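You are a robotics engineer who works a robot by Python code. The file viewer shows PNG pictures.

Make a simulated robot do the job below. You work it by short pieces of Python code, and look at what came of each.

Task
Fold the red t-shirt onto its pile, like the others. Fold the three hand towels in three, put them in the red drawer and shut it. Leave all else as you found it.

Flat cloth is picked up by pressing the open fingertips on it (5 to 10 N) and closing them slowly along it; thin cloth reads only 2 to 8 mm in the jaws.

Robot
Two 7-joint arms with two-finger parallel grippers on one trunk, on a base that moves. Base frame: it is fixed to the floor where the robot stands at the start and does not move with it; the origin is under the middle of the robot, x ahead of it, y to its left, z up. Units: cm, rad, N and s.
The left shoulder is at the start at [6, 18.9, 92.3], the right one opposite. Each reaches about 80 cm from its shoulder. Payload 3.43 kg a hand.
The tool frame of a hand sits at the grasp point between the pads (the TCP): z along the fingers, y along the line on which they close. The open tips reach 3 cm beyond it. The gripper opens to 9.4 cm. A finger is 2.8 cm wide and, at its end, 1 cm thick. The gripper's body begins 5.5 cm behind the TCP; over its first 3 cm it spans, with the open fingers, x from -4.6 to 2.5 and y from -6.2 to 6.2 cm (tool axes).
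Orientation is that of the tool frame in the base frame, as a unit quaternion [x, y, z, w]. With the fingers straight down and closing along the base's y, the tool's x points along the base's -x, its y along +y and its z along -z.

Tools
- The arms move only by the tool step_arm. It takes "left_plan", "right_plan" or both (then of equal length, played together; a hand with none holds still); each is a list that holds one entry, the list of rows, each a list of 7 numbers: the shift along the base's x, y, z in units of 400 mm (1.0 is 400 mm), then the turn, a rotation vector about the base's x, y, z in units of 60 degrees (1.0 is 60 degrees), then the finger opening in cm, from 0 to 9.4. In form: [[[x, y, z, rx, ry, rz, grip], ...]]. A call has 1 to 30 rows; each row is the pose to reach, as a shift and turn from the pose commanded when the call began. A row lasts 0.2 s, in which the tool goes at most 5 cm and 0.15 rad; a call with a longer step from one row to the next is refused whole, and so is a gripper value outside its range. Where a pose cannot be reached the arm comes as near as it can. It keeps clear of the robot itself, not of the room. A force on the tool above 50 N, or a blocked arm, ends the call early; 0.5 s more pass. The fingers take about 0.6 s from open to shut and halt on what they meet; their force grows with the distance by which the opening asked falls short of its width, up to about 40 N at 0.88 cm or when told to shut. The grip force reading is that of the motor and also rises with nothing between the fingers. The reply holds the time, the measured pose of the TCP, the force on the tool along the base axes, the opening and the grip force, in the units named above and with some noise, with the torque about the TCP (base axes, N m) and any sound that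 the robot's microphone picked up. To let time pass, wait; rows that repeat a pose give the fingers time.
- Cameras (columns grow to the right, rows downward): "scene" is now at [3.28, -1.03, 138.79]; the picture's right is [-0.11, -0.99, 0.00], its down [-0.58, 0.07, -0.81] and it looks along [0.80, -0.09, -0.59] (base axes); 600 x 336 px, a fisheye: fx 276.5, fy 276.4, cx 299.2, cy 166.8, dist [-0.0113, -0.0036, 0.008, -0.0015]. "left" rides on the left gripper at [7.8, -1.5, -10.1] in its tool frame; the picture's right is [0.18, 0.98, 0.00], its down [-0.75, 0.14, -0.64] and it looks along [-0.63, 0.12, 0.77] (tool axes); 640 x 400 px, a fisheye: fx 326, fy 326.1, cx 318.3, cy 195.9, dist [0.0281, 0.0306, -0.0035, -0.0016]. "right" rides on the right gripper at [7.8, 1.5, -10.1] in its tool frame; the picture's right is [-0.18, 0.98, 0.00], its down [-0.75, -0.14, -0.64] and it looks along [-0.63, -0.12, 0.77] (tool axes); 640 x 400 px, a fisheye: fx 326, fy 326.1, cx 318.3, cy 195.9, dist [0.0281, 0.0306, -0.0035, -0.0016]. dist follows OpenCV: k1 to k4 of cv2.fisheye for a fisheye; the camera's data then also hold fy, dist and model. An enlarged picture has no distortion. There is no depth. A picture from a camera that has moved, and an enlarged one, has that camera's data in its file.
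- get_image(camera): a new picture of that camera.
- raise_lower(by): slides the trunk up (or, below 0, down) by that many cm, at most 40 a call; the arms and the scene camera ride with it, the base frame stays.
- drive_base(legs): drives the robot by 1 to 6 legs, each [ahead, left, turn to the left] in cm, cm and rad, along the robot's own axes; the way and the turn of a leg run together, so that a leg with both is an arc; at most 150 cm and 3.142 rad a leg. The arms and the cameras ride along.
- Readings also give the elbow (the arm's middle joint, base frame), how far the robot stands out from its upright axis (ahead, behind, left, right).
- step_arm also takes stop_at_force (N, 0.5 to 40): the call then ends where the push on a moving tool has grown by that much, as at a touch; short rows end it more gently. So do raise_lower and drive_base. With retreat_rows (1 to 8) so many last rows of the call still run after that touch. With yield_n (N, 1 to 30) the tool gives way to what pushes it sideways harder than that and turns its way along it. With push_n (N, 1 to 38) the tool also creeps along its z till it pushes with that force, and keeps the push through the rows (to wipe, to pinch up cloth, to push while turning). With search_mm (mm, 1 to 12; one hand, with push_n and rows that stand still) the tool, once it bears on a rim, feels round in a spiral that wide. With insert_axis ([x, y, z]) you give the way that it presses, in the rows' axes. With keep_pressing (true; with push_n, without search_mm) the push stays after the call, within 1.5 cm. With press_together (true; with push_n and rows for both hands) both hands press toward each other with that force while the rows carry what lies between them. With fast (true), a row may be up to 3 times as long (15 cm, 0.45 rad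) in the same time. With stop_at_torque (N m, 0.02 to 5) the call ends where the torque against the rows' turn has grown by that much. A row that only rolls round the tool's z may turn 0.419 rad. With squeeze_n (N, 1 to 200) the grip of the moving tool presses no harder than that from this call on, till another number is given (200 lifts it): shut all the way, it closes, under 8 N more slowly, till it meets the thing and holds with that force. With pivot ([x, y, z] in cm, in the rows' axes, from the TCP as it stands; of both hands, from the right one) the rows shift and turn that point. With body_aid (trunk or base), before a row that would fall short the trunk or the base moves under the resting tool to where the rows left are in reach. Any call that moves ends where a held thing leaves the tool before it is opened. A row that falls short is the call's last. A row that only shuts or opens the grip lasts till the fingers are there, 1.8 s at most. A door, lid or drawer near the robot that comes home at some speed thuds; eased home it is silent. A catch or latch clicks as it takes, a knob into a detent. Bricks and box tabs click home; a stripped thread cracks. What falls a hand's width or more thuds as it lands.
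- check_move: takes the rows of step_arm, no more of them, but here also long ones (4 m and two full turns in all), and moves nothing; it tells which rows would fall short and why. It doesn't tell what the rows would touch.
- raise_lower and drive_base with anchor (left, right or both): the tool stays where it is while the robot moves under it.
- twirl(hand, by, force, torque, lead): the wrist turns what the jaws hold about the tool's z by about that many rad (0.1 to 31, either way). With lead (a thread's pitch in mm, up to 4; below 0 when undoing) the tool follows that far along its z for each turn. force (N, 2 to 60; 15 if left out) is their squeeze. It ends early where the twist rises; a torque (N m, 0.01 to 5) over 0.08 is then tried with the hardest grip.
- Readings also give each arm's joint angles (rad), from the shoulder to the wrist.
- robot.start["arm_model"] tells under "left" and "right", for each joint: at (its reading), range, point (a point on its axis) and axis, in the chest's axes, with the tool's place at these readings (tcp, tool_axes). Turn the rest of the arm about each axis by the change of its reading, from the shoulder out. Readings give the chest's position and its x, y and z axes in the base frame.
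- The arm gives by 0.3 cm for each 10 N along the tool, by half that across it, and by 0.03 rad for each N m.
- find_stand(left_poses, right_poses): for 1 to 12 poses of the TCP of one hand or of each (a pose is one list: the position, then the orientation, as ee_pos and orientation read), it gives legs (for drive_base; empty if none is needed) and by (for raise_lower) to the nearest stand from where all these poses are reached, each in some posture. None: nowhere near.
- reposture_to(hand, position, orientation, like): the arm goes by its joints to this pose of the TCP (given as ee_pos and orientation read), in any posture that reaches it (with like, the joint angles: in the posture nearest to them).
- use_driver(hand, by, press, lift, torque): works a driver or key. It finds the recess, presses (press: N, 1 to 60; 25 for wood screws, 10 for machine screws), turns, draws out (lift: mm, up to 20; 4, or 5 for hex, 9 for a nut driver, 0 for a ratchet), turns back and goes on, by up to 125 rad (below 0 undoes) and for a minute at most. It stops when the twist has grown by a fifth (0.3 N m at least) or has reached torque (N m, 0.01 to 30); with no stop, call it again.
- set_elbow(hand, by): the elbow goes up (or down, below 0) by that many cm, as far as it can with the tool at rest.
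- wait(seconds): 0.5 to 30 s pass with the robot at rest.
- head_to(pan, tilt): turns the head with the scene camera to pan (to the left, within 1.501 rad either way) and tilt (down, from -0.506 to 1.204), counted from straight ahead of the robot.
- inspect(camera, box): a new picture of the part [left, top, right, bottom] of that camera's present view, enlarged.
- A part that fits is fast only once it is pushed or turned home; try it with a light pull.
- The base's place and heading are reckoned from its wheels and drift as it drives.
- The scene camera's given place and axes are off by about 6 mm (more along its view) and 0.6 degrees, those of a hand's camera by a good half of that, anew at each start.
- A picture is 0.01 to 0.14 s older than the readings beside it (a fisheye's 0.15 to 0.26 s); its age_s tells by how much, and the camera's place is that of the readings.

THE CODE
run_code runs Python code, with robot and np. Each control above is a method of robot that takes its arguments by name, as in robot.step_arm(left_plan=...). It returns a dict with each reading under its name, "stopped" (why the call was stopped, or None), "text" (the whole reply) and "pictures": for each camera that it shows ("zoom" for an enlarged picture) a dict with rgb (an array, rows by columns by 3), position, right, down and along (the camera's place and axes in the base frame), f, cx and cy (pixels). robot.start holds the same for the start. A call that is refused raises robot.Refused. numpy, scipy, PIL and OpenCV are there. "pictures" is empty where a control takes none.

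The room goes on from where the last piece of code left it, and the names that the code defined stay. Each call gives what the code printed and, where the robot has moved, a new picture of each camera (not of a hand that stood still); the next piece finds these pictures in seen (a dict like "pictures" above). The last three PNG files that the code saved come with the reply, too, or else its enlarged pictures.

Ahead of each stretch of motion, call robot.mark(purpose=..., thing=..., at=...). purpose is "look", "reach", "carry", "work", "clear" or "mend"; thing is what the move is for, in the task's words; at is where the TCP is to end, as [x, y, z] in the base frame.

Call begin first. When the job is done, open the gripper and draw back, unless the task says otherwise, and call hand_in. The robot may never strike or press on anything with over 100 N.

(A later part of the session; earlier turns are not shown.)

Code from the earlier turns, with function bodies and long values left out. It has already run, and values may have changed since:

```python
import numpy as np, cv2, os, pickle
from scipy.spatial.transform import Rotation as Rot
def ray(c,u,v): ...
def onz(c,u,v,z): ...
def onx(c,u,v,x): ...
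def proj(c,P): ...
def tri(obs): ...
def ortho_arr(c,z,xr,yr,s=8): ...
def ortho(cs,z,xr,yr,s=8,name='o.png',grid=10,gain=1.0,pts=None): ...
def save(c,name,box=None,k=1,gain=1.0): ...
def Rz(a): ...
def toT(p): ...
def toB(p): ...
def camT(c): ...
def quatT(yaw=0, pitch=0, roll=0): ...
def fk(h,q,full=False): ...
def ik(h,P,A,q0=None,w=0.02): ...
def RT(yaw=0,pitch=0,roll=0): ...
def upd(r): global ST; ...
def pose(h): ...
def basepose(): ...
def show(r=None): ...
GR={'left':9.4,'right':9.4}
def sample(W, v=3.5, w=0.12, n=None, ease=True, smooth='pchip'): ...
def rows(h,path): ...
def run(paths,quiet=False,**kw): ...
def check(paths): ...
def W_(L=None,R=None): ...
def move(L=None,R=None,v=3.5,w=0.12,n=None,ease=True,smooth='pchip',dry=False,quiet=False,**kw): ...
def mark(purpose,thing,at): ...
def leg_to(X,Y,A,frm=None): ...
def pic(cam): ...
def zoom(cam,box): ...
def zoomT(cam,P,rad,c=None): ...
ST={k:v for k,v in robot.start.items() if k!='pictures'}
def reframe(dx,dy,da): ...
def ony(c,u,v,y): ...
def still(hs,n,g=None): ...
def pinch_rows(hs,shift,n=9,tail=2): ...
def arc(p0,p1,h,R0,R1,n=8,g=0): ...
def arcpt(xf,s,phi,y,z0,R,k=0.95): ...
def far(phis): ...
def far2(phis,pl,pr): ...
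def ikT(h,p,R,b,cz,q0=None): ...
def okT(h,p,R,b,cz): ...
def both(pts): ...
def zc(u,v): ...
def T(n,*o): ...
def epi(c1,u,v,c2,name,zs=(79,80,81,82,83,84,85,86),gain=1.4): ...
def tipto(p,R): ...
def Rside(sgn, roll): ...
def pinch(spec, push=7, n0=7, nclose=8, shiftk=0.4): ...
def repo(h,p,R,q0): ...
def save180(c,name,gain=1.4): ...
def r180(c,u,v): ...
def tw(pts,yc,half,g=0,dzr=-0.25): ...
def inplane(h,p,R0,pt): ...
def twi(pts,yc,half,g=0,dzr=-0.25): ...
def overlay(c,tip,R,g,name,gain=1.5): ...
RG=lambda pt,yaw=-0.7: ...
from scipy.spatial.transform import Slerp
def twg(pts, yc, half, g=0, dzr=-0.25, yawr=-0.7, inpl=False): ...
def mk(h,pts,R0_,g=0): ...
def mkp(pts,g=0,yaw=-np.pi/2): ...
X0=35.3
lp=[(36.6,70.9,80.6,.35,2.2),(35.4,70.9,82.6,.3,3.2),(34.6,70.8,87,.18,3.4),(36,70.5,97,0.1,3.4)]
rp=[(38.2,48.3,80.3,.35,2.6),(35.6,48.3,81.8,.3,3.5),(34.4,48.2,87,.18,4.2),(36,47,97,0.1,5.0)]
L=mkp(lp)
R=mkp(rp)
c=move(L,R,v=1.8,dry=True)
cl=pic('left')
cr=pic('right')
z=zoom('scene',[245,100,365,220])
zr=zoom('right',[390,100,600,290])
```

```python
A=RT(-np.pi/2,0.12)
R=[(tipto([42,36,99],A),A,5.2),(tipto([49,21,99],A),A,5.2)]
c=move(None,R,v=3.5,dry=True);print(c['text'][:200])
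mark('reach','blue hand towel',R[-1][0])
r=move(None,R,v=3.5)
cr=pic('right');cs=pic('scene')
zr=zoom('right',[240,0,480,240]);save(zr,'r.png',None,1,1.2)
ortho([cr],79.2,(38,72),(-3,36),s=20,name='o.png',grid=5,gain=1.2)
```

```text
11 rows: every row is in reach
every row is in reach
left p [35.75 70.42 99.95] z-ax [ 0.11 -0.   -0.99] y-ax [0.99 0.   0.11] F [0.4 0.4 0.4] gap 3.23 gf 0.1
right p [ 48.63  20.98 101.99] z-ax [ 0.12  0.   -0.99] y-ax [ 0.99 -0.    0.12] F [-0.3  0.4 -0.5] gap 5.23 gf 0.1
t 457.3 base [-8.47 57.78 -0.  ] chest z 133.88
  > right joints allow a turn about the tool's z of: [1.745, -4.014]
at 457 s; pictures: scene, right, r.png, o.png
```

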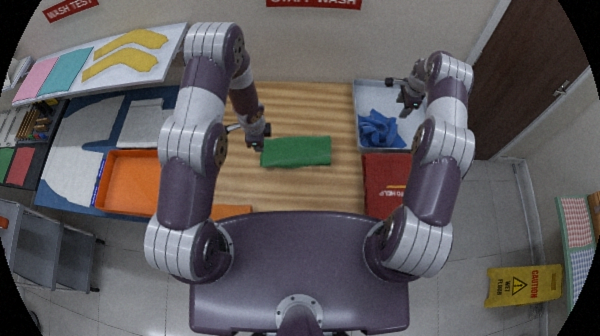

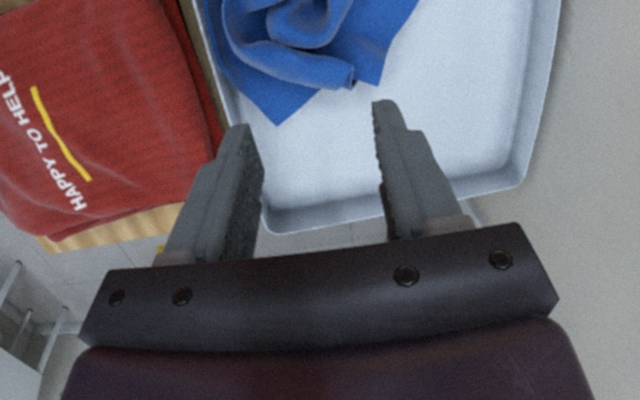

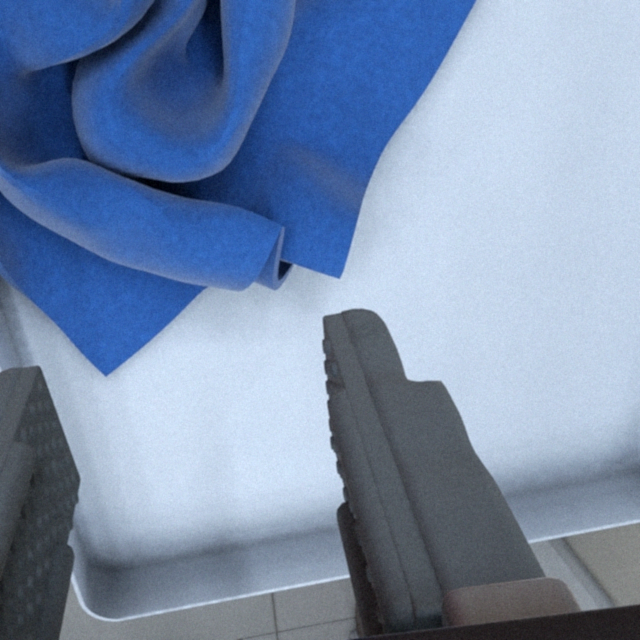

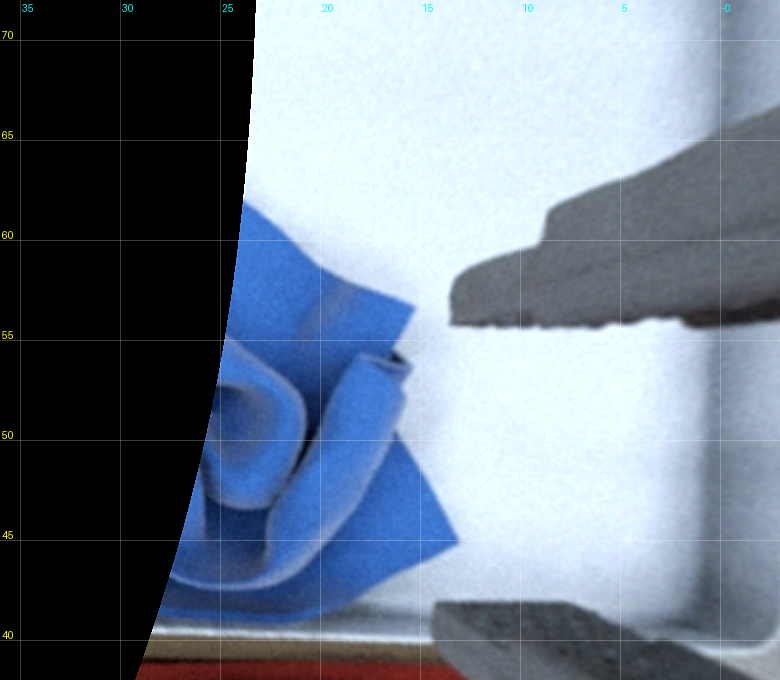

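```python
zs=zoom('scene',[350,95,420,160]);save(zs,'s.png',None,1,1.3)
```

```text
at 457 s; pictures: s.png
```

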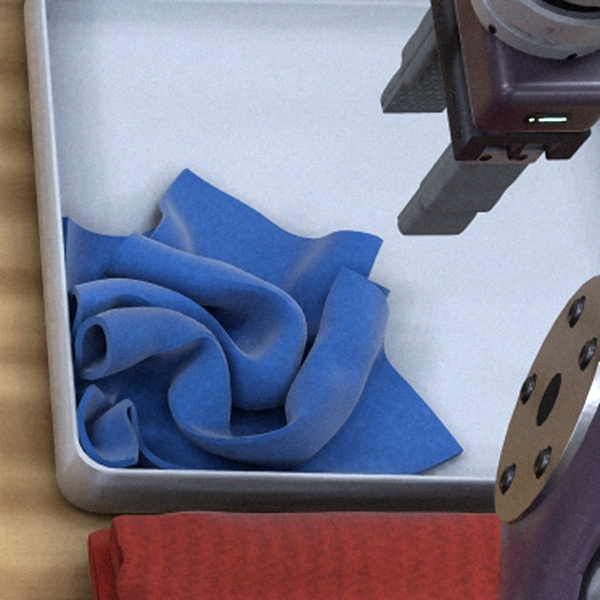

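```python
C1=T('C1',(zs,462,452),(zr,107,376));C2=T('C2',(zs,383,240),(zr,341,277))
T('e1',(zs,384,350),(zr,203,289));T('roll',(zs,343,267),(zr,284,225));T('roll2',(zs,389,291),(zr,277,289))
print(onz(zs,186,168,79.3),onz(zs,65,217,80))
for u,v in ((218,90),(240,150),(262,220)): print('rim',onz(cr,u,v,84))
for u,v in ((250,478),(480,481)): print('rim s',onz(zs,u,v,84))
save(cr,'r.png',(170,0,420,250),3,1.1)
```

```text
C1 [44.95 12.57 78.88] [0.17, 0.17]
C2 [55.93 16.51 82.89] [0.14, 0.14]
e1 [50.33 16.51 80.65] [0.1, 0.1]
roll [53.65 19.34 83.73] [0.17, 0.17]
roll2 [53.41 16.16 81.72] [0.13, 0.13]
[63.4  25.39 79.3 ] [59.53 32.86 80.  ]
rim [41.3  20.28 84.  ]
rim [41.3  13.75 84.  ]
rim [40.71  4.18 84.  ]
rim s [40.73 25.86 84.  ]
rim s [40.55 14.13 84.  ]
at 457 s; pictures: r.png
```

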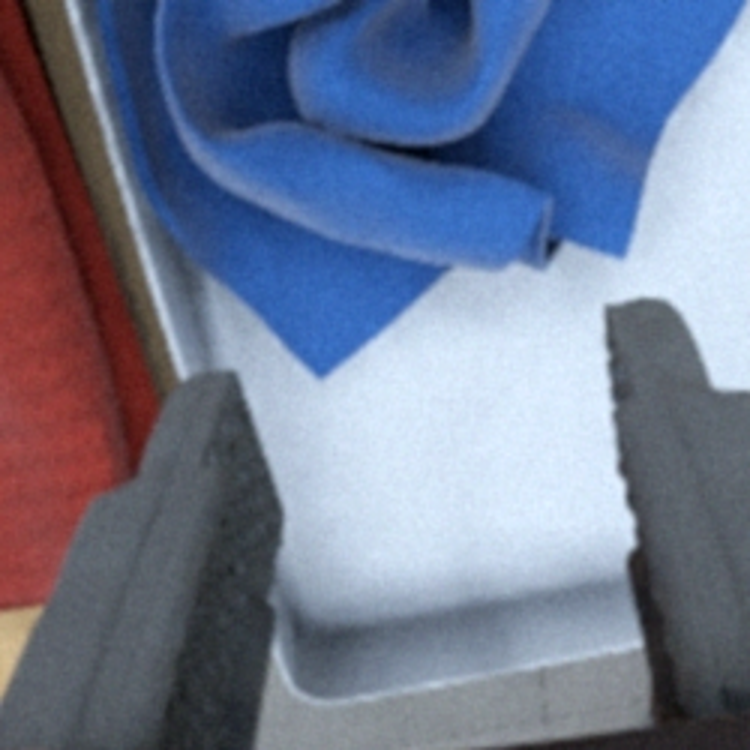

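```python
for b in ([2,57.8,0],[2,52,0],[3,50,0]):
    for cz in (133.9,126):
        o=[]
        for pt in (0.1,0.2,0.3,0.4):
            A=RT(0.1,pt);o.append(bool(okT('right',tipto([60.5,24.9,78.7],A),A,np.array(b),cz)[0]))
        print(b,cz,o)
```

```text
[2, 57.8, 0] 133.9 [False, True, True, True]
[2, 57.8, 0] 126 [True, True, True, True]
[2, 52, 0] 133.9 [False, True, True, True]
[2, 52, 0] 126 [True, True, True, True]
[3, 50, 0] 133.9 [True, True, True, True]
[3, 50, 0] 126 [True, True, True, True]
at 457 s; pictures: none, as the robot has not moved
```

```python
A=RT(0.1,0.25)
mark('reach','blue hand towel',tipto([60.5,24.9,79],A))
r=robot.drive_base(legs=[leg_to(1.8,57.8,0)]);upd(r);show(r)
R=[(tipto([60,22.5,94],RT(-0.75,0.2)),RT(-0.75,0.2),5.5),(tipto([60.3,24.7,86.5],A),A,5.6)]
c=move(None,R,v=2.5,w=0.145,dry=True);print(c['text'][:200])
if 'every row' in c['text']:
    r=move(None,R,v=2.5,w=0.145)
    cr=pic('right');overlay(cr,[60.5,24.9,78.9],A,5.6,'r.png',1.1)
    ortho([cr],79.2,(48,72),(12,36),s=28,name='o.png',grid=2,gain=1.1)
```

```text
left p [46.16 70.62 99.99] z-ax [ 0.11 -0.   -0.99] y-ax [0.99 0.   0.11] F [0.5 0.4 0.8] gap 3.23 gf 0.1
right p [ 59.07  21.22 101.94] z-ax [ 0.12  0.   -0.99] y-ax [0.99 0.   0.12] F [-0.2  0.  -0.9] gap 5.23 gf 0.0
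t 459.1 base [ 1.79 58.34  0.01] chest z 133.87
14 rows: every row is in reach
every row is in reach
left p [46.08 70.63 99.97] z-ax [ 0.11 -0.   -0.99] y-ax [0.99 0.   0.11] F [0.5 0.6 0.6] gap 3.23 gf 0.0
right p [59.51 24.68 89.43] z-ax [ 0.25  0.   -0.97] y-ax [-0.1   0.99 -0.02] F [ 0.1  0.  -0.2] gap 5.52 gf 0.0
t 462.3 base [ 1.77 58.35  0.01] chest z 133.89
  > right joints allow a turn about the tool's z of: [3.665, -2.443]
at 462 s; pictures: scene, right, left, r.png, o.png
```

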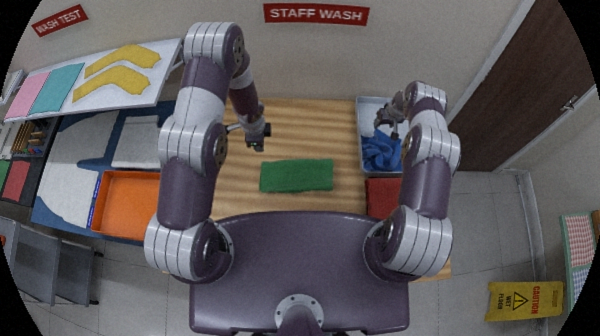

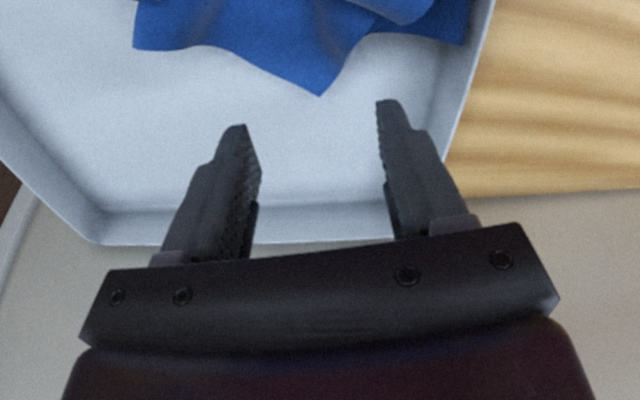

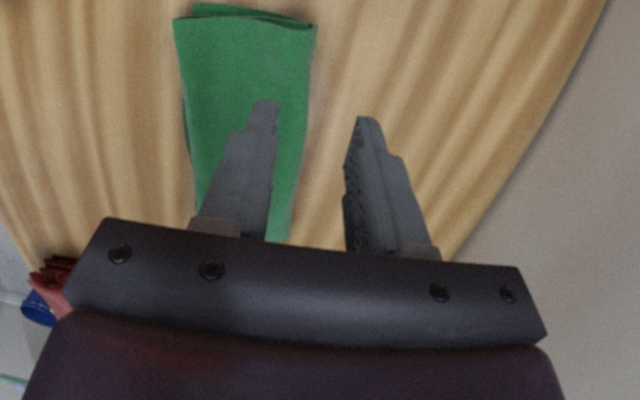

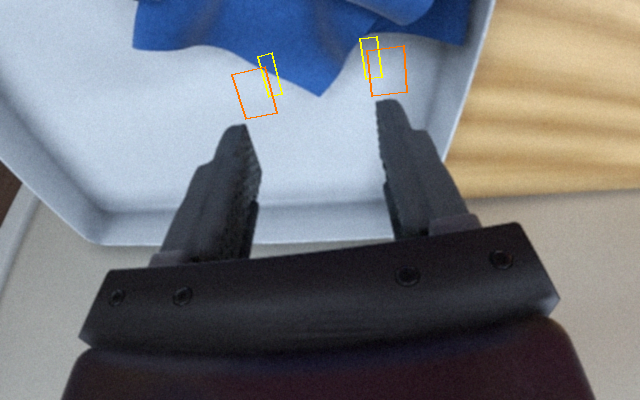

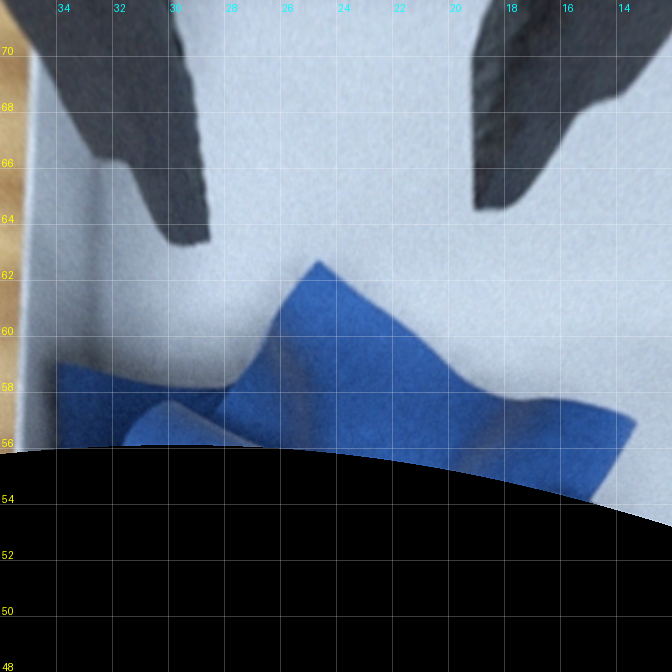

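```python
zr=zoom('right',[230,0,410,120]);save(zr,'r.png',None,1,1.5)
zs=zoom('scene',[355,120,405,170]);save(zs,'s.png',None,1,1.5)
```

```text
at 462 s; pictures: r.png, s.png
```

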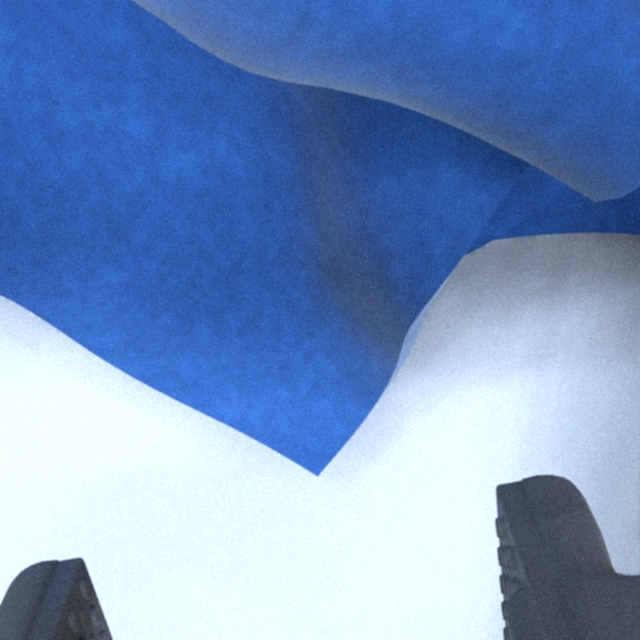

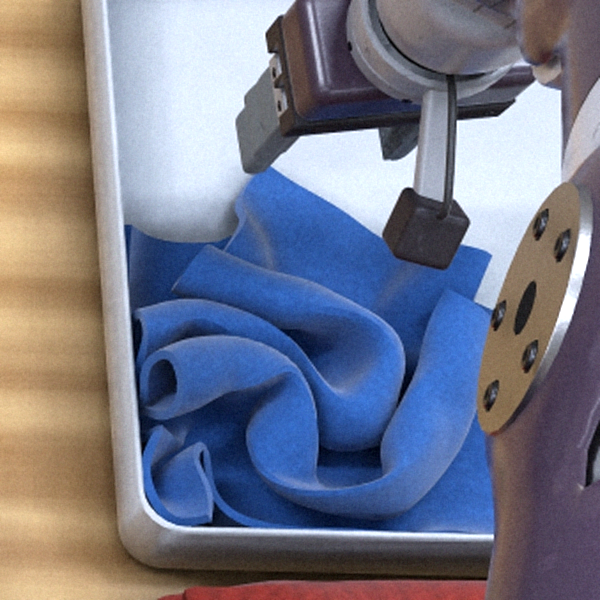

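```python
r=move(None,[(tipto([60.3,24.4,80.0],A),A,5.6)],v=2.0,quiet=True,stop_at_force=None) if False else move(None,[(tipto([60.3,24.4,80.0],A),A,5.6)],v=2.0,quiet=True)
r=pinch({'right':[0,0,0]},push=8)
cr=pic('right');save(cr,'r.png',(160,0,480,250),2,1.4)
```

```text
left p [46.01 70.7  99.99] z-ax [ 0.11 -0.   -0.99] y-ax [0.99 0.   0.11] F [0.2 0.6 0.5] gap 3.23 gf 0.0
right p [60.12 24.45 81.85] z-ax [ 0.25 -0.   -0.97] y-ax [-0.1   1.   -0.03] F [-0.7  0.8  8.4] gap 0.78 gf 6.6
t 473.7 base [ 1.77 58.35  0.01] chest z 133.88
  > right joints allow a turn about the tool's z of: [3.491, -2.443]
at 474 s; pictures: scene, right, r.png
```

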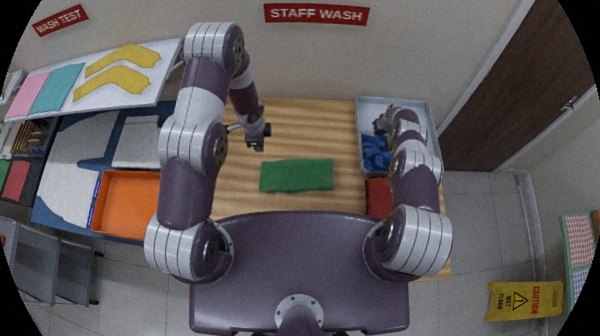

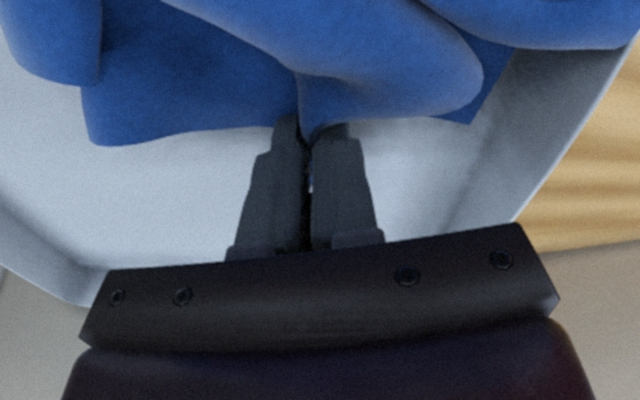

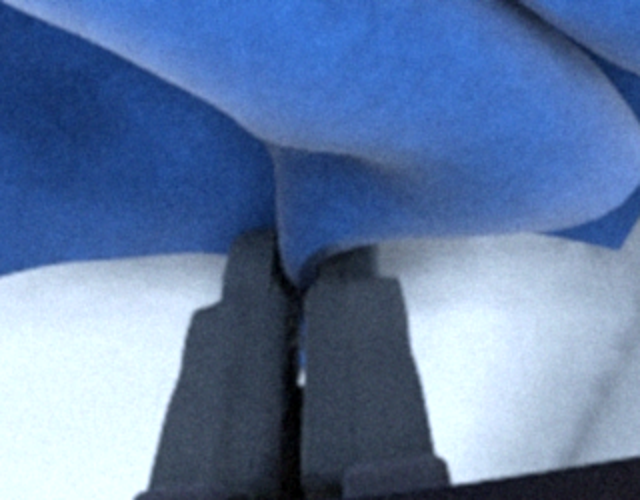

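```python
print(ST['trunk travel left (down, up)'], pose('right')[0], GR)
B=RT(0,0.2)
R=[(tipto([59.5,24.5,84],A),A,0),(tipto([55,25,97],A),A,0),(tipto([51,26,111],B),B,0),(tipto([49,27.5,120],B),B,0)]
c=move(None,R,v=3.5,dry=True);print(c['text'][:300])
if 'every row' in c['text']:
    mark('carry','blue hand towel',R[-1][0])
    r=move(None,R,v=3.5)
    zs=zoom('scene',[330,60,450,190]);save(zs,'s.png',None,1,1.3)
```

```text
[-91.1, 7.9] [60.12 24.45 81.85] {'left': 3.4, 'right': 0}
15 rows: every row is in reach
every row is in reach
left p [46.05 70.67 99.96] z-ax [ 0.11 -0.   -0.99] y-ax [0.99 0.   0.11] F [-0.1  0.6  0.4] gap 3.23 gf 0.1
right p [ 48.16  27.52 122.76] z-ax [ 0.2  -0.   -0.98] y-ax [0. 1. 0.] F [ 0.3  0.  -0.6] gap 0.42 gf 39.4
t 477.1 base [ 1.77 58.35  0.01] chest z 133.88
  > right joints allow a turn about the tool's z of: [3.316, -2.618]
at 478 s; pictures: scene, right, s.png
```

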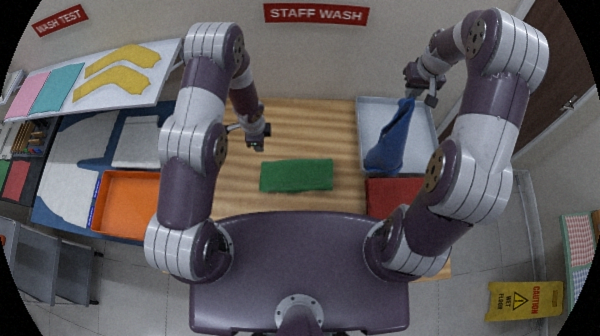

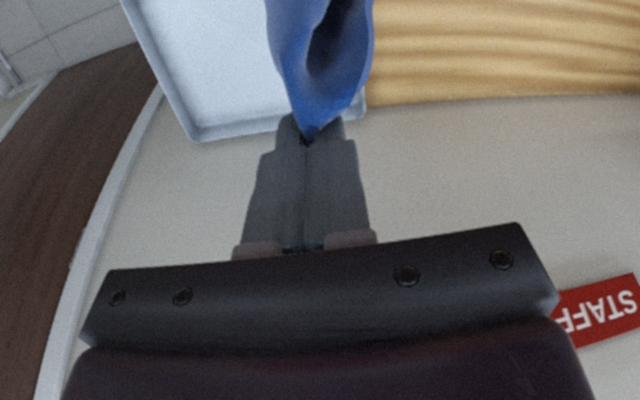

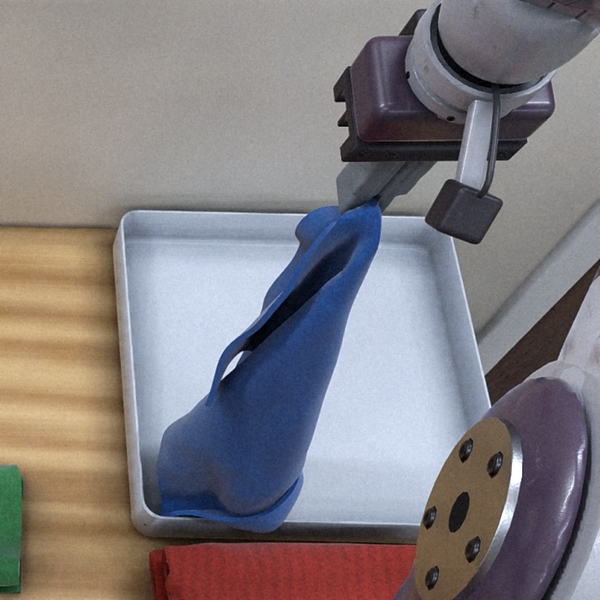

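```python
r=robot.raise_lower(by=7.3);upd(r)
B=RT(0,0.35);B2=RT(0,0.3)
R=[(tipto([49,28.5,131.5],B),B,0),(tipto([47.5,40,132.5],B),B,0),(tipto([45,52,131],B2),B2,0)]
c=move(None,R,v=3.0,dry=True);print(c['text'][:400])
if 'every row' in c['text']:
    mark('carry','blue hand towel',R[-1][0])
    r=move(None,R,v=3.0)
    zs=zoom('scene',[270,60,410,210]);save(zs,'s.png',None,1,1.3)
```

```text
12 rows: every row is in reach
every row is in reach
left p [ 46.04  70.7  107.28] z-ax [ 0.11 -0.   -0.99] y-ax [0.99 0.   0.11] F [0.4 0.5 0.2] gap 3.23 gf 0.1
right p [ 44.02  51.98 133.96] z-ax [ 0.3   0.   -0.95] y-ax [0. 1. 0.] F [-0.3  0.2 -0.7] gap 0.42 gf 40.1
t 485.6 base [ 1.77 58.35  0.01] chest z 141.28
  > right joints allow a turn about the tool's z of: [2.443, -3.491]
at 486 s; pictures: scene, right, left, s.png
```

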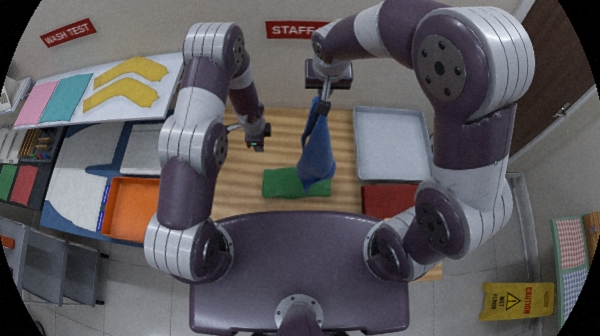

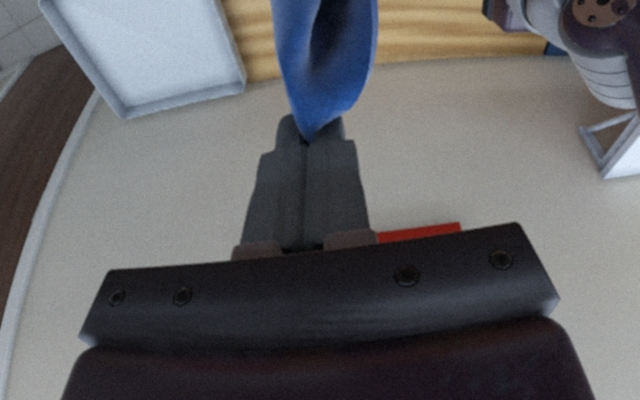

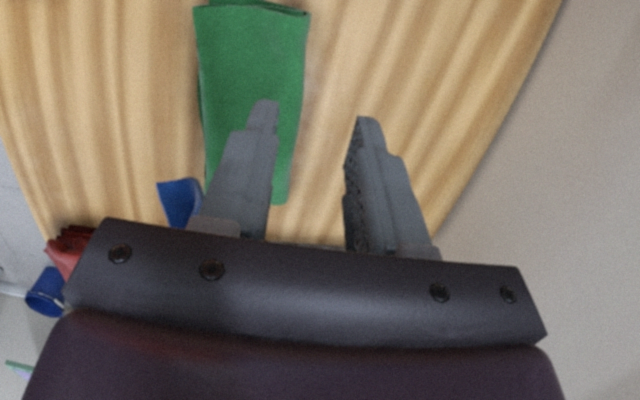

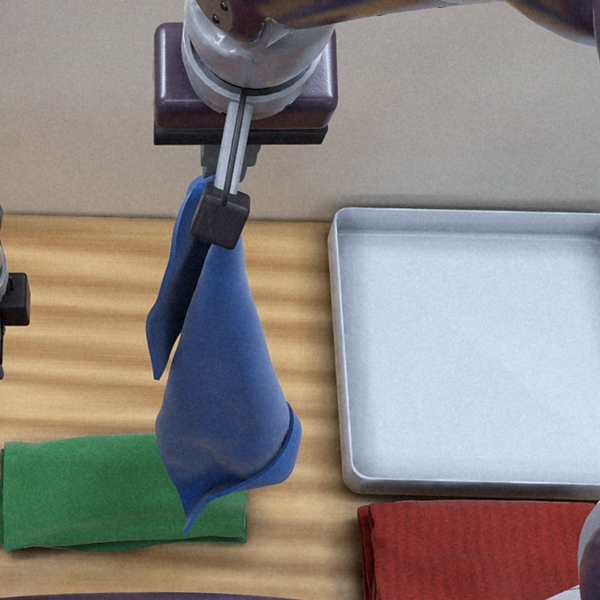

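```python
mark('carry','blue hand towel',[27,52,134])
r=robot.drive_base(legs=[leg_to(-15,58.3,0)]);upd(r);show(r)
import time;time.sleep(1.0)
zs=zoom('scene',[280,70,370,190]);save(zs,'s.png',None,1,1.3)
for X in (26,28,30): print(X,onx(zs,200,400,X))
print(pose('left'),pose('right')[0])
```

```text
left p [ 29.52  70.35 107.1 ] z-ax [ 0.1  -0.   -0.99] y-ax [ 0.99 -0.    0.1 ] F [0.3 0.4 0.5] gap 3.23 gf 0.0
right p [ 27.58  51.64 133.81] z-ax [ 0.29 -0.   -0.96] y-ax [0.01 1.   0.  ] F [ 0.6  0.2 -1.1] gap 0.42 gf 39.6
t 488.6 base [-15.36  58.12  -0.01] chest z 141.24
26 [ 26.    55.82 106.52]
28 [ 28.    55.71 102.73]
30 [30.   55.59 98.93]
(array([ 29.52,  70.35, 107.1 ]), array([[ 0.  ,  0.99,  0.1 ],
       [ 1.  , -0.  , -0.  ],
       [-0.  ,  0.1 , -0.99]])) [ 27.58  51.64 133.81]
at 490 s; pictures: scene, right, left, s.png
```

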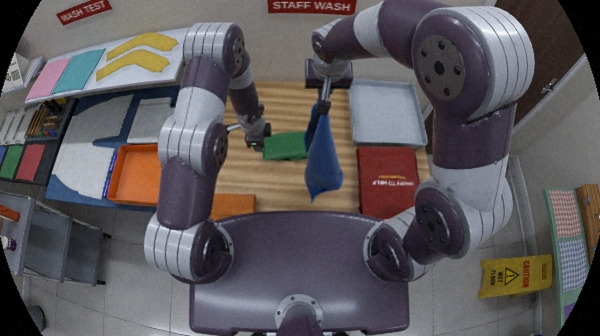

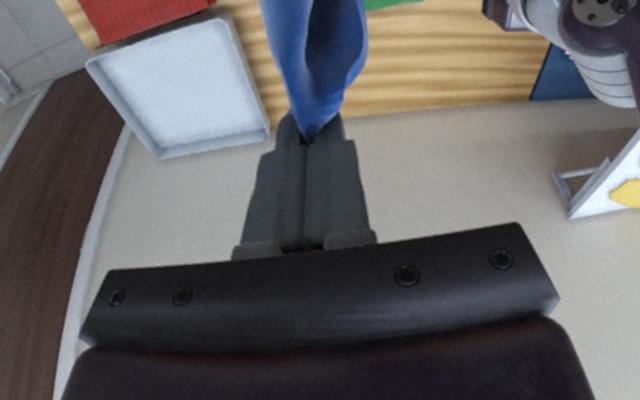

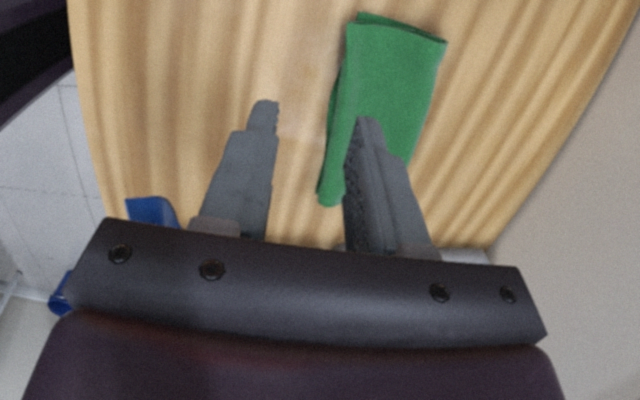

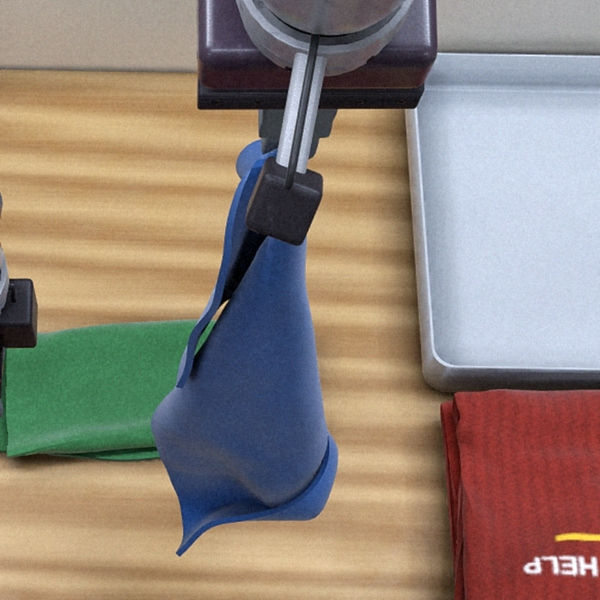

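```python
MA=Rz(-0.35)@Rside(-1,0.7)
B=RT(-1.4,0.22)
L=[(np.array([35.5,66.0,112.5]),MA,3.2)];R=[(tipto([27.5,50.5,129],B),B,0)]
c=move(L,R,v=2.0,w=0.09,dry=True);print(c['text'][:400])
if 'every row' in c['text']:
    mark('reach','blue hand towel',L[-1][0])
    r=move(L,R,v=2.0,w=0.09)
    time.sleep(2.0)
    cl=pic('left');zs=zoom('scene',[270,80,370,200]);save(zs,'s.png',None,1,1.3);save(cl,'l.png',(140,0,500,260),2,1.4)
```

```text
18 rows: left hand would fall short: row 17, 18 (row 17: joint 6 at its end (1 is at the shoulder); short by 0.4 cm and 0.035 rad; another posture of the arm reaches the last pose; with body_aid the robot looks for a place from which the rows are in reach)
left hand would fall short: row 17, 18 (row 17: joint 6 at its end (1 is at the shoulder); short by 0.4 cm and 0.035 rad; another posture of the arm reaches the last pose; with body_aid the robot looks for a place from which the rows are in reach)
at 494 s; pictures: scene
```

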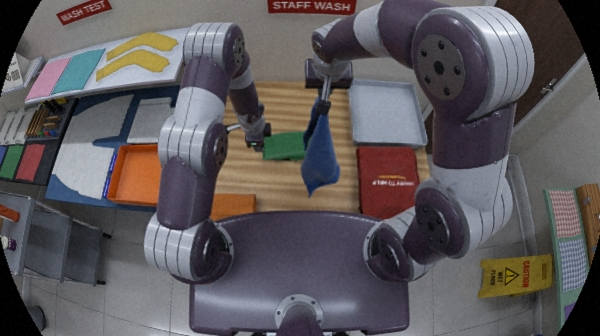

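```python
B=RT(-1.4,0.18)
L=[(np.array([31.0,66.0,111.5]),MA,3.2)];R=[(tipto([23.0,50.5,128.5],B),B,0)]
c=move(L,R,v=2.0,w=0.09,dry=True);print(c['text'][:400])
if 'every row' in c['text']:
    mark('reach','blue hand towel',L[-1][0])
    r=move(L,R,v=2.0,w=0.09)
    time.sleep(2.0)
    cl=pic('left');zs=zoom('scene',[270,90,370,210]);save(zs,'s.png',None,1,1.3);save(cl,'l.png',(140,0,500,260),2,1.4)
```

```text
18 rows: every row is in reach
every row is in reach
left p [ 30.44  65.92 111.7 ] z-ax [-0.22 -0.61 -0.76] y-ax [ 0.94 -0.34  0.  ] F [-0.5  1.1 -0.2] gap 3.23 gf 0.0
right p [ 22.01  50.38 131.61] z-ax [ 0.18 -0.01 -0.98] y-ax [0.97 0.17 0.18] F [ 0.2  0.1 -0.4] gap 0.4 gf 40.3
t 502.9 base [-15.4   58.12  -0.01] chest z 141.04
  > left joints allow a turn about the tool's z of: [3.316, -2.443]
  > right joints allow a turn about the tool's z of: [1.047, -4.887]
at 504 s; pictures: scene, right, left, s.png, l.png
```

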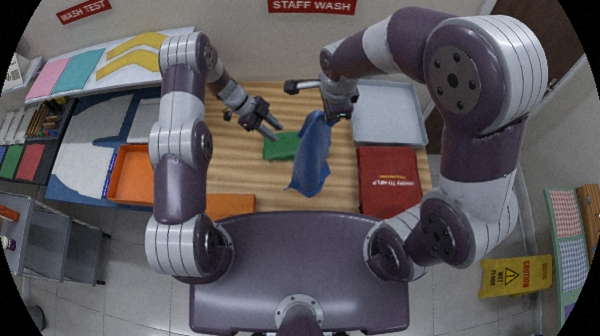

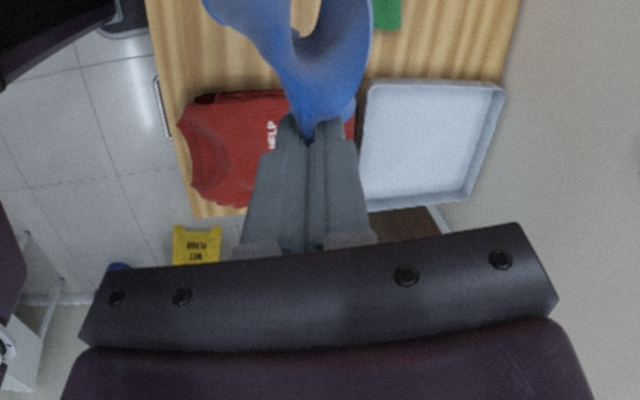

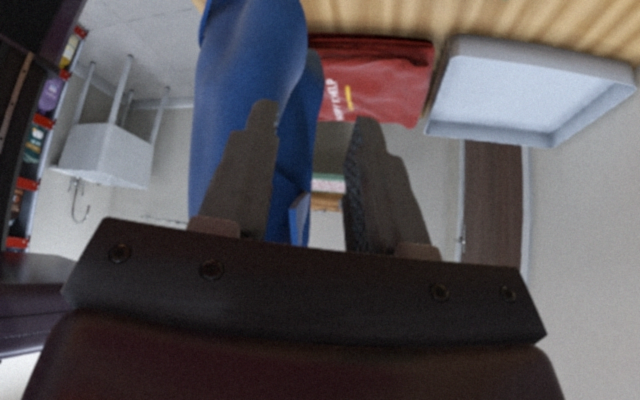

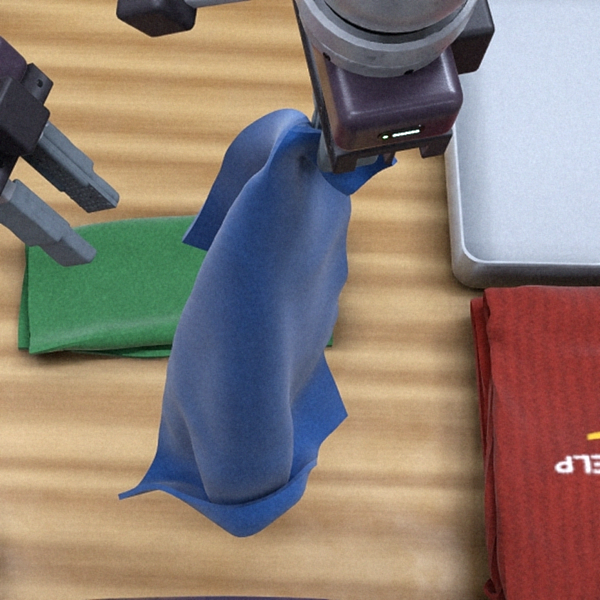

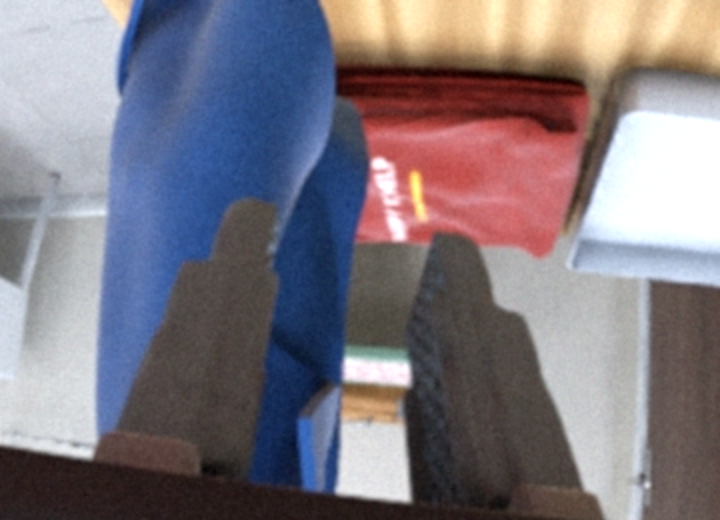

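```python
cl=pic('left');zs=zoom('scene',[285,100,335,150]);zl=zoom('left',[260,150,340,250]);cr=pic('right')
save(zs,'s.png',None,1,1.4);save(zl,'l.png',None,1,1.8)
```

```text
at 504 s; pictures: s.png, l.png
```

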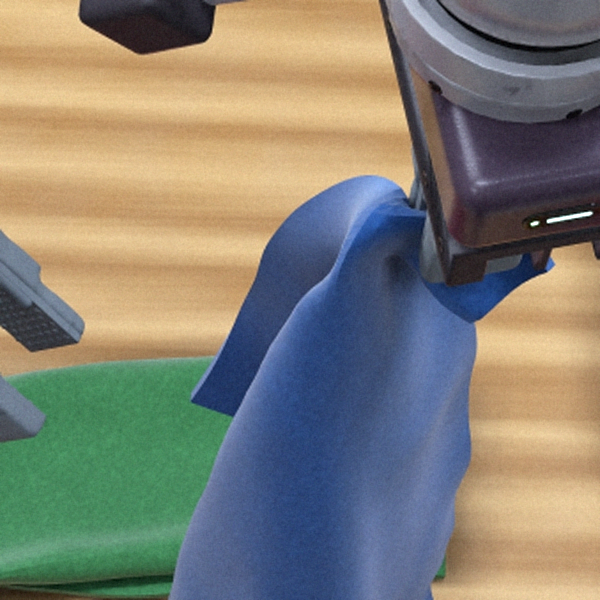

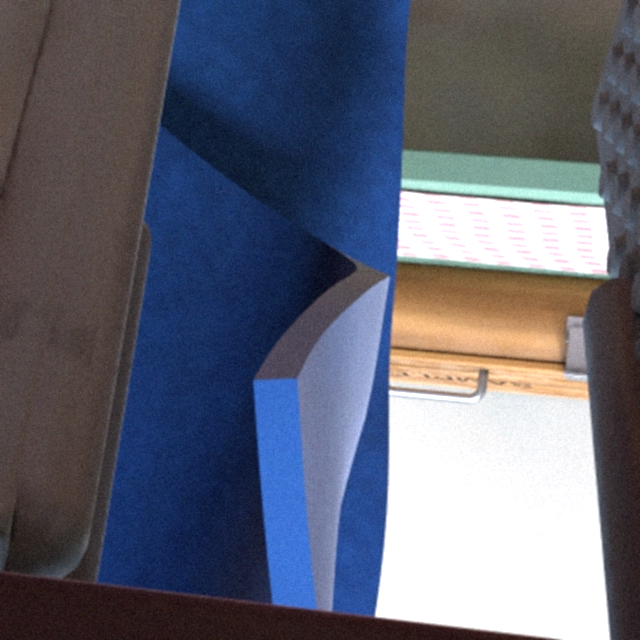

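```python
K=T('K',(zs,192,400),(zl,277,379))
for uv in ((277,379),(295,605),(372,272),(330,310)):
    o,d=ray(zl,*uv); print(uv,np.round(d,3), np.round(o+d*np.dot(K-o,d),2))
# candidates along the scene edges
for a in ((215,352),(236,415)):
    for b in ((285,490),(295,605),(330,310),(372,272)):
        P,e=tri([(zs,*a),(zl,*b)]);print(a,b,P,e)
```

```text
K [ 27.16  58.57 111.79] [0.1, 0.1]
Traceback (most recent call last):
  File "code182", line 3, in <module>
    o,d=ray(zl,*uv); print(uv,np.round(d,3), np.round(o+d*np.dot(K-o,d),2))
    ^^^
ValueError: too many values to unpack (expected 2)
at 504 s; pictures: none, as the robot has not moved
```

```python
o=np.array(zl['position'])
for uv in ((277,379),(295,605),(372,272),(330,310)):
    d=np.array(ray(zl,*uv)).ravel()[-3:]; print(uv,np.round(d,3), np.round(o+d*np.dot(K-o,d),2))
for a in ((215,352),(240,305),(214,408),(236,415)):
    for b in ((285,490),(295,605),(330,310),(372,272)):
        P,e=tri([(zs,*a),(zl,*b)]);print(a,b,P,e)
```

```text
(277, 379) [-0.29 -0.95 -0.12] [ 27.24  58.54 111.85]
(295, 605) [-0.28 -0.96 -0.02] [ 27.7   58.38 114.06]
(372, 272) [-0.26 -0.95 -0.18] [ 28.08  58.54 110.68]
(330, 310) [-0.27 -0.95 -0.16] [ 27.7   58.53 111.1 ]
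(215, 352) (285, 490) [ 27.73  57.89 113.15] [0.49, 0.49]
(215, 352) (295, 605) [ 27.6   57.77 114.09] [0.09, 0.09]
(215, 352) (330, 310) [ 28.33  58.01 111.48] [0.87, 0.87]
(215, 352) (372, 272) [ 28.67  57.99 111.02] [0.82, 0.82]
(240, 305) (285, 490) [ 28.36  57.23 113.62] [1.42, 1.42]
(240, 305) (295, 605) [ 28.22  57.09 114.56] [1.0, 1.0]
(240, 305) (330, 310) [ 29.    57.38 111.94] [1.83, 1.83]
(240, 305) (372, 272) [ 29.34  57.35 111.47] [1.79, 1.79]
(214, 408) (285, 490) [ 26.77  57.65 112.63] [0.49, 0.49]
(214, 408) (295, 605) [ 26.66  57.58 113.6 ] [0.89, 0.89]
(214, 408) (330, 310) [ 27.36  57.75 110.89] [0.12, 0.12]
(214, 408) (372, 272) [ 27.71  57.73 110.42] [0.18, 0.18]
(236, 415) (285, 490) [ 26.52  56.85 112.57] [0.5, 0.5]
(236, 415) (295, 605) [ 26.41  56.78 113.58] [0.92, 0.92]
(236, 415) (330, 310) [ 27.13  56.93 110.76] [0.12, 0.12]
(236, 415) (372, 272) [ 27.49  56.9  110.26] [0.18, 0.18]
at 504 s; pictures: none, as the robot has not moved
```

```python
MB=Rz(-0.2)@Rside(-1,0.75)
tp=np.array([27.25,56.1,111.3])
L=[(tipto(tp,MB)-3.5*MB[:,2]+[0,1,-1],MB,3.0),(tipto(tp,MB),MB,3.0)]
c=move(L,None,v=1.8,dry=True);print(c['text'][:300])
if 'every row' in c['text']:
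    mark('reach','blue hand towel',L[-1][0])
    r=move(L,None,v=1.8)
    cl=pic('left');zs=zoom('scene',[280,100,335,155]);save(zs,'s.png',None,1,1.4);save(cl,'l.png',(170,0,470,260),3,1.6)
```

```text
8 rows: every row is in reach
every row is in reach
left p [ 27.69  58.08 113.5 ] z-ax [-0.13 -0.67 -0.73] y-ax [ 0.98 -0.2   0.  ] F [-0.3  1.6  0.1] gap 2.94 gf 0.1
right p [ 22.04  50.38 131.52] z-ax [ 0.19 -0.   -0.98] y-ax [0.97 0.17 0.18] F [ 0.3  0.2 -0.5] gap 0.4 gf 40.5
t 506.3 base [-15.4   58.12  -0.01] chest z 141.04
  > left joints allow a turn about the tool's z of: [3.316, -2.618]
at 507 s; pictures: scene, left, s.png, l.png
```

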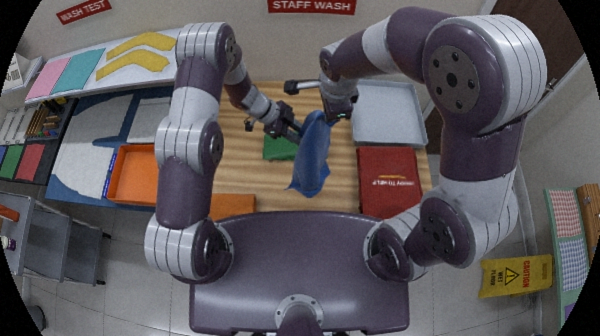

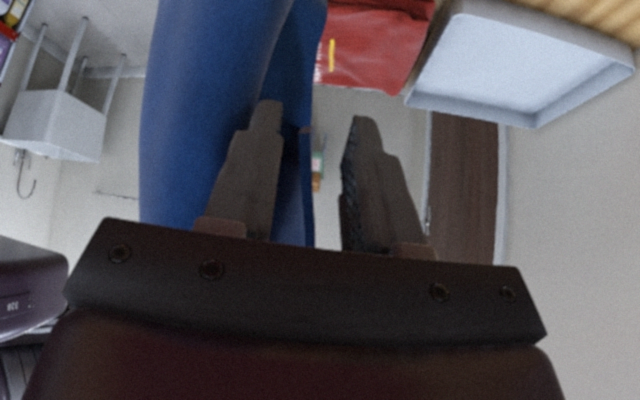

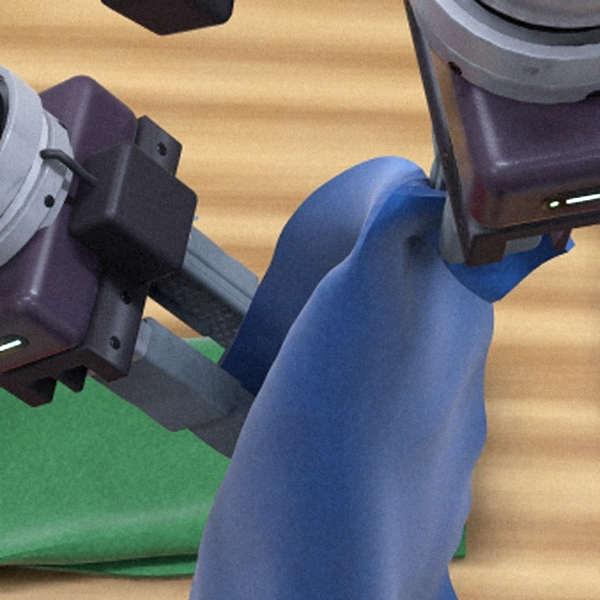

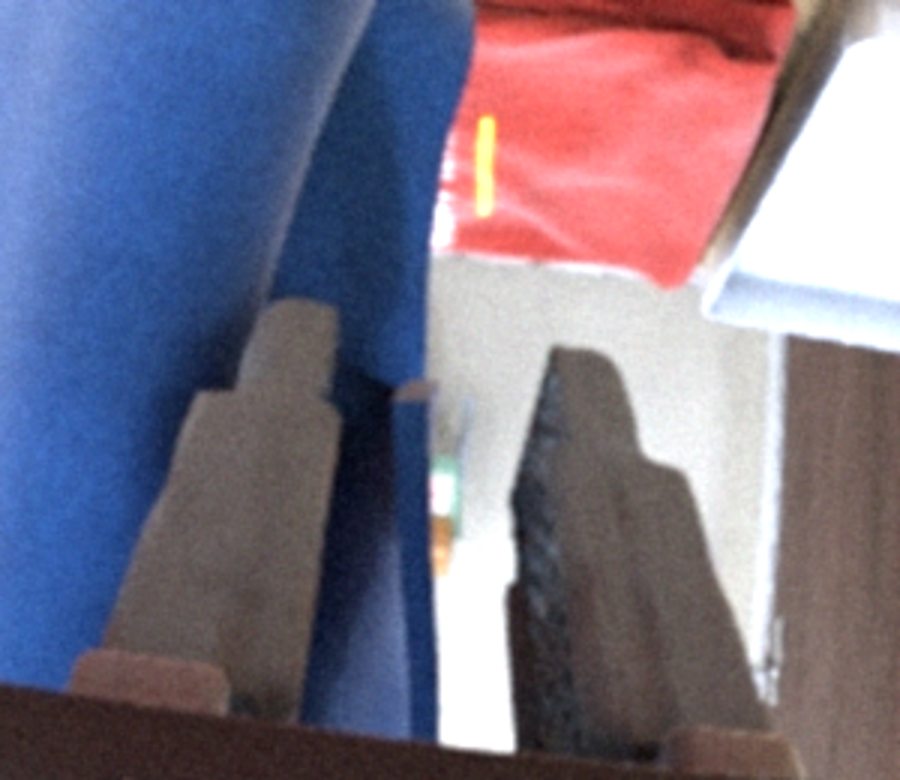

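```python
p,Rm=pose('left')
r=run({'left':[(p,Rm,2.0),(p,Rm,1.0),(p,Rm,0),(p,Rm,0),(p,Rm,0)]});GR['left']=0
if ST['left_finger_gap']>0.2:
    pl,Ml=pose('left');pr,Mr=pose('right')
    tl0=pl+3*Ml[:,2];tr0=pr+3*Mr[:,2];d0=tl0-tr0;print(d0)
    trE=np.array([27,47.5,122.5])
    sl=Slerp([0,1],Rot.from_matrix([Ml,RT(-np.pi/2,0.15)]));sr=Slerp([0,1],Rot.from_matrix([Mr,RT(-np.pi/2,0.15)]))
    a0=np.arctan2(d0[1],-d0[2]);r0=np.hypot(d0[1],d0[2])
    L=[];R=[]
    for s in (0.25,0.5,0.75,1.0):
        a=a0+(np.pi/2-a0)*s; rad=r0+(19.5-r0)*s
        tr=tr0+(trE-tr0)*np.array([s,s,s**2])
        tl=tr+np.array([d0[0]*(1-s),rad*np.sin(a),-rad*np.cos(a)])
        A=sl(s).as_matrix();B=sr(s).as_matrix()
        L.append((tipto(tl,A),A,0));R.append((tipto(tr,B),B,0))
    c=move(L,R,v=2.2,dry=True);print(c['text'][:400])
    if 'every row' in c['text']:
        mark('work','blue hand towel',L[-1][0])
        r=move(L,R,v=2.2)
        z=zoom('scene',[220,70,390,230]);save(z,'s.png',None,1,1.3)
```

```text
left p [ 27.68  58.1  113.55] z-ax [-0.14 -0.67 -0.73] y-ax [ 0.98 -0.2  -0.  ] F [-0.4  1.5  0.2] gap 0.67 gf 23.9
right p [ 22.06  50.38 131.51] z-ax [ 0.19 -0.   -0.98] y-ax [0.97 0.17 0.18] F [ 0.5  0.4 -0.7] gap 0.4 gf 40.0
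t 508.0 base [-15.4   58.12  -0.01] chest z 141.04
  > left joints allow a turn about the tool's z of: [3.316, -2.618]
[  4.66   5.73 -17.21]
10 rows: left hand would fall short: row 9, 10 (row 9: joint 5 at its end (1 is at the shoulder); short by 1.5 cm and 0.087 rad; another posture of the arm reaches the last pose; with body_aid the robot looks for a place from which the rows are in reach)
left hand would fall short: row 9, 10 (row 9: joint 5 at its end (1 is at the shoulder); short by 1.5 cm and 0.087 rad; another posture of the arm reaches the last pose; with body_aid the robot looks for a place from which the rows are in reach)
at 509 s; pictures: scene, left
```

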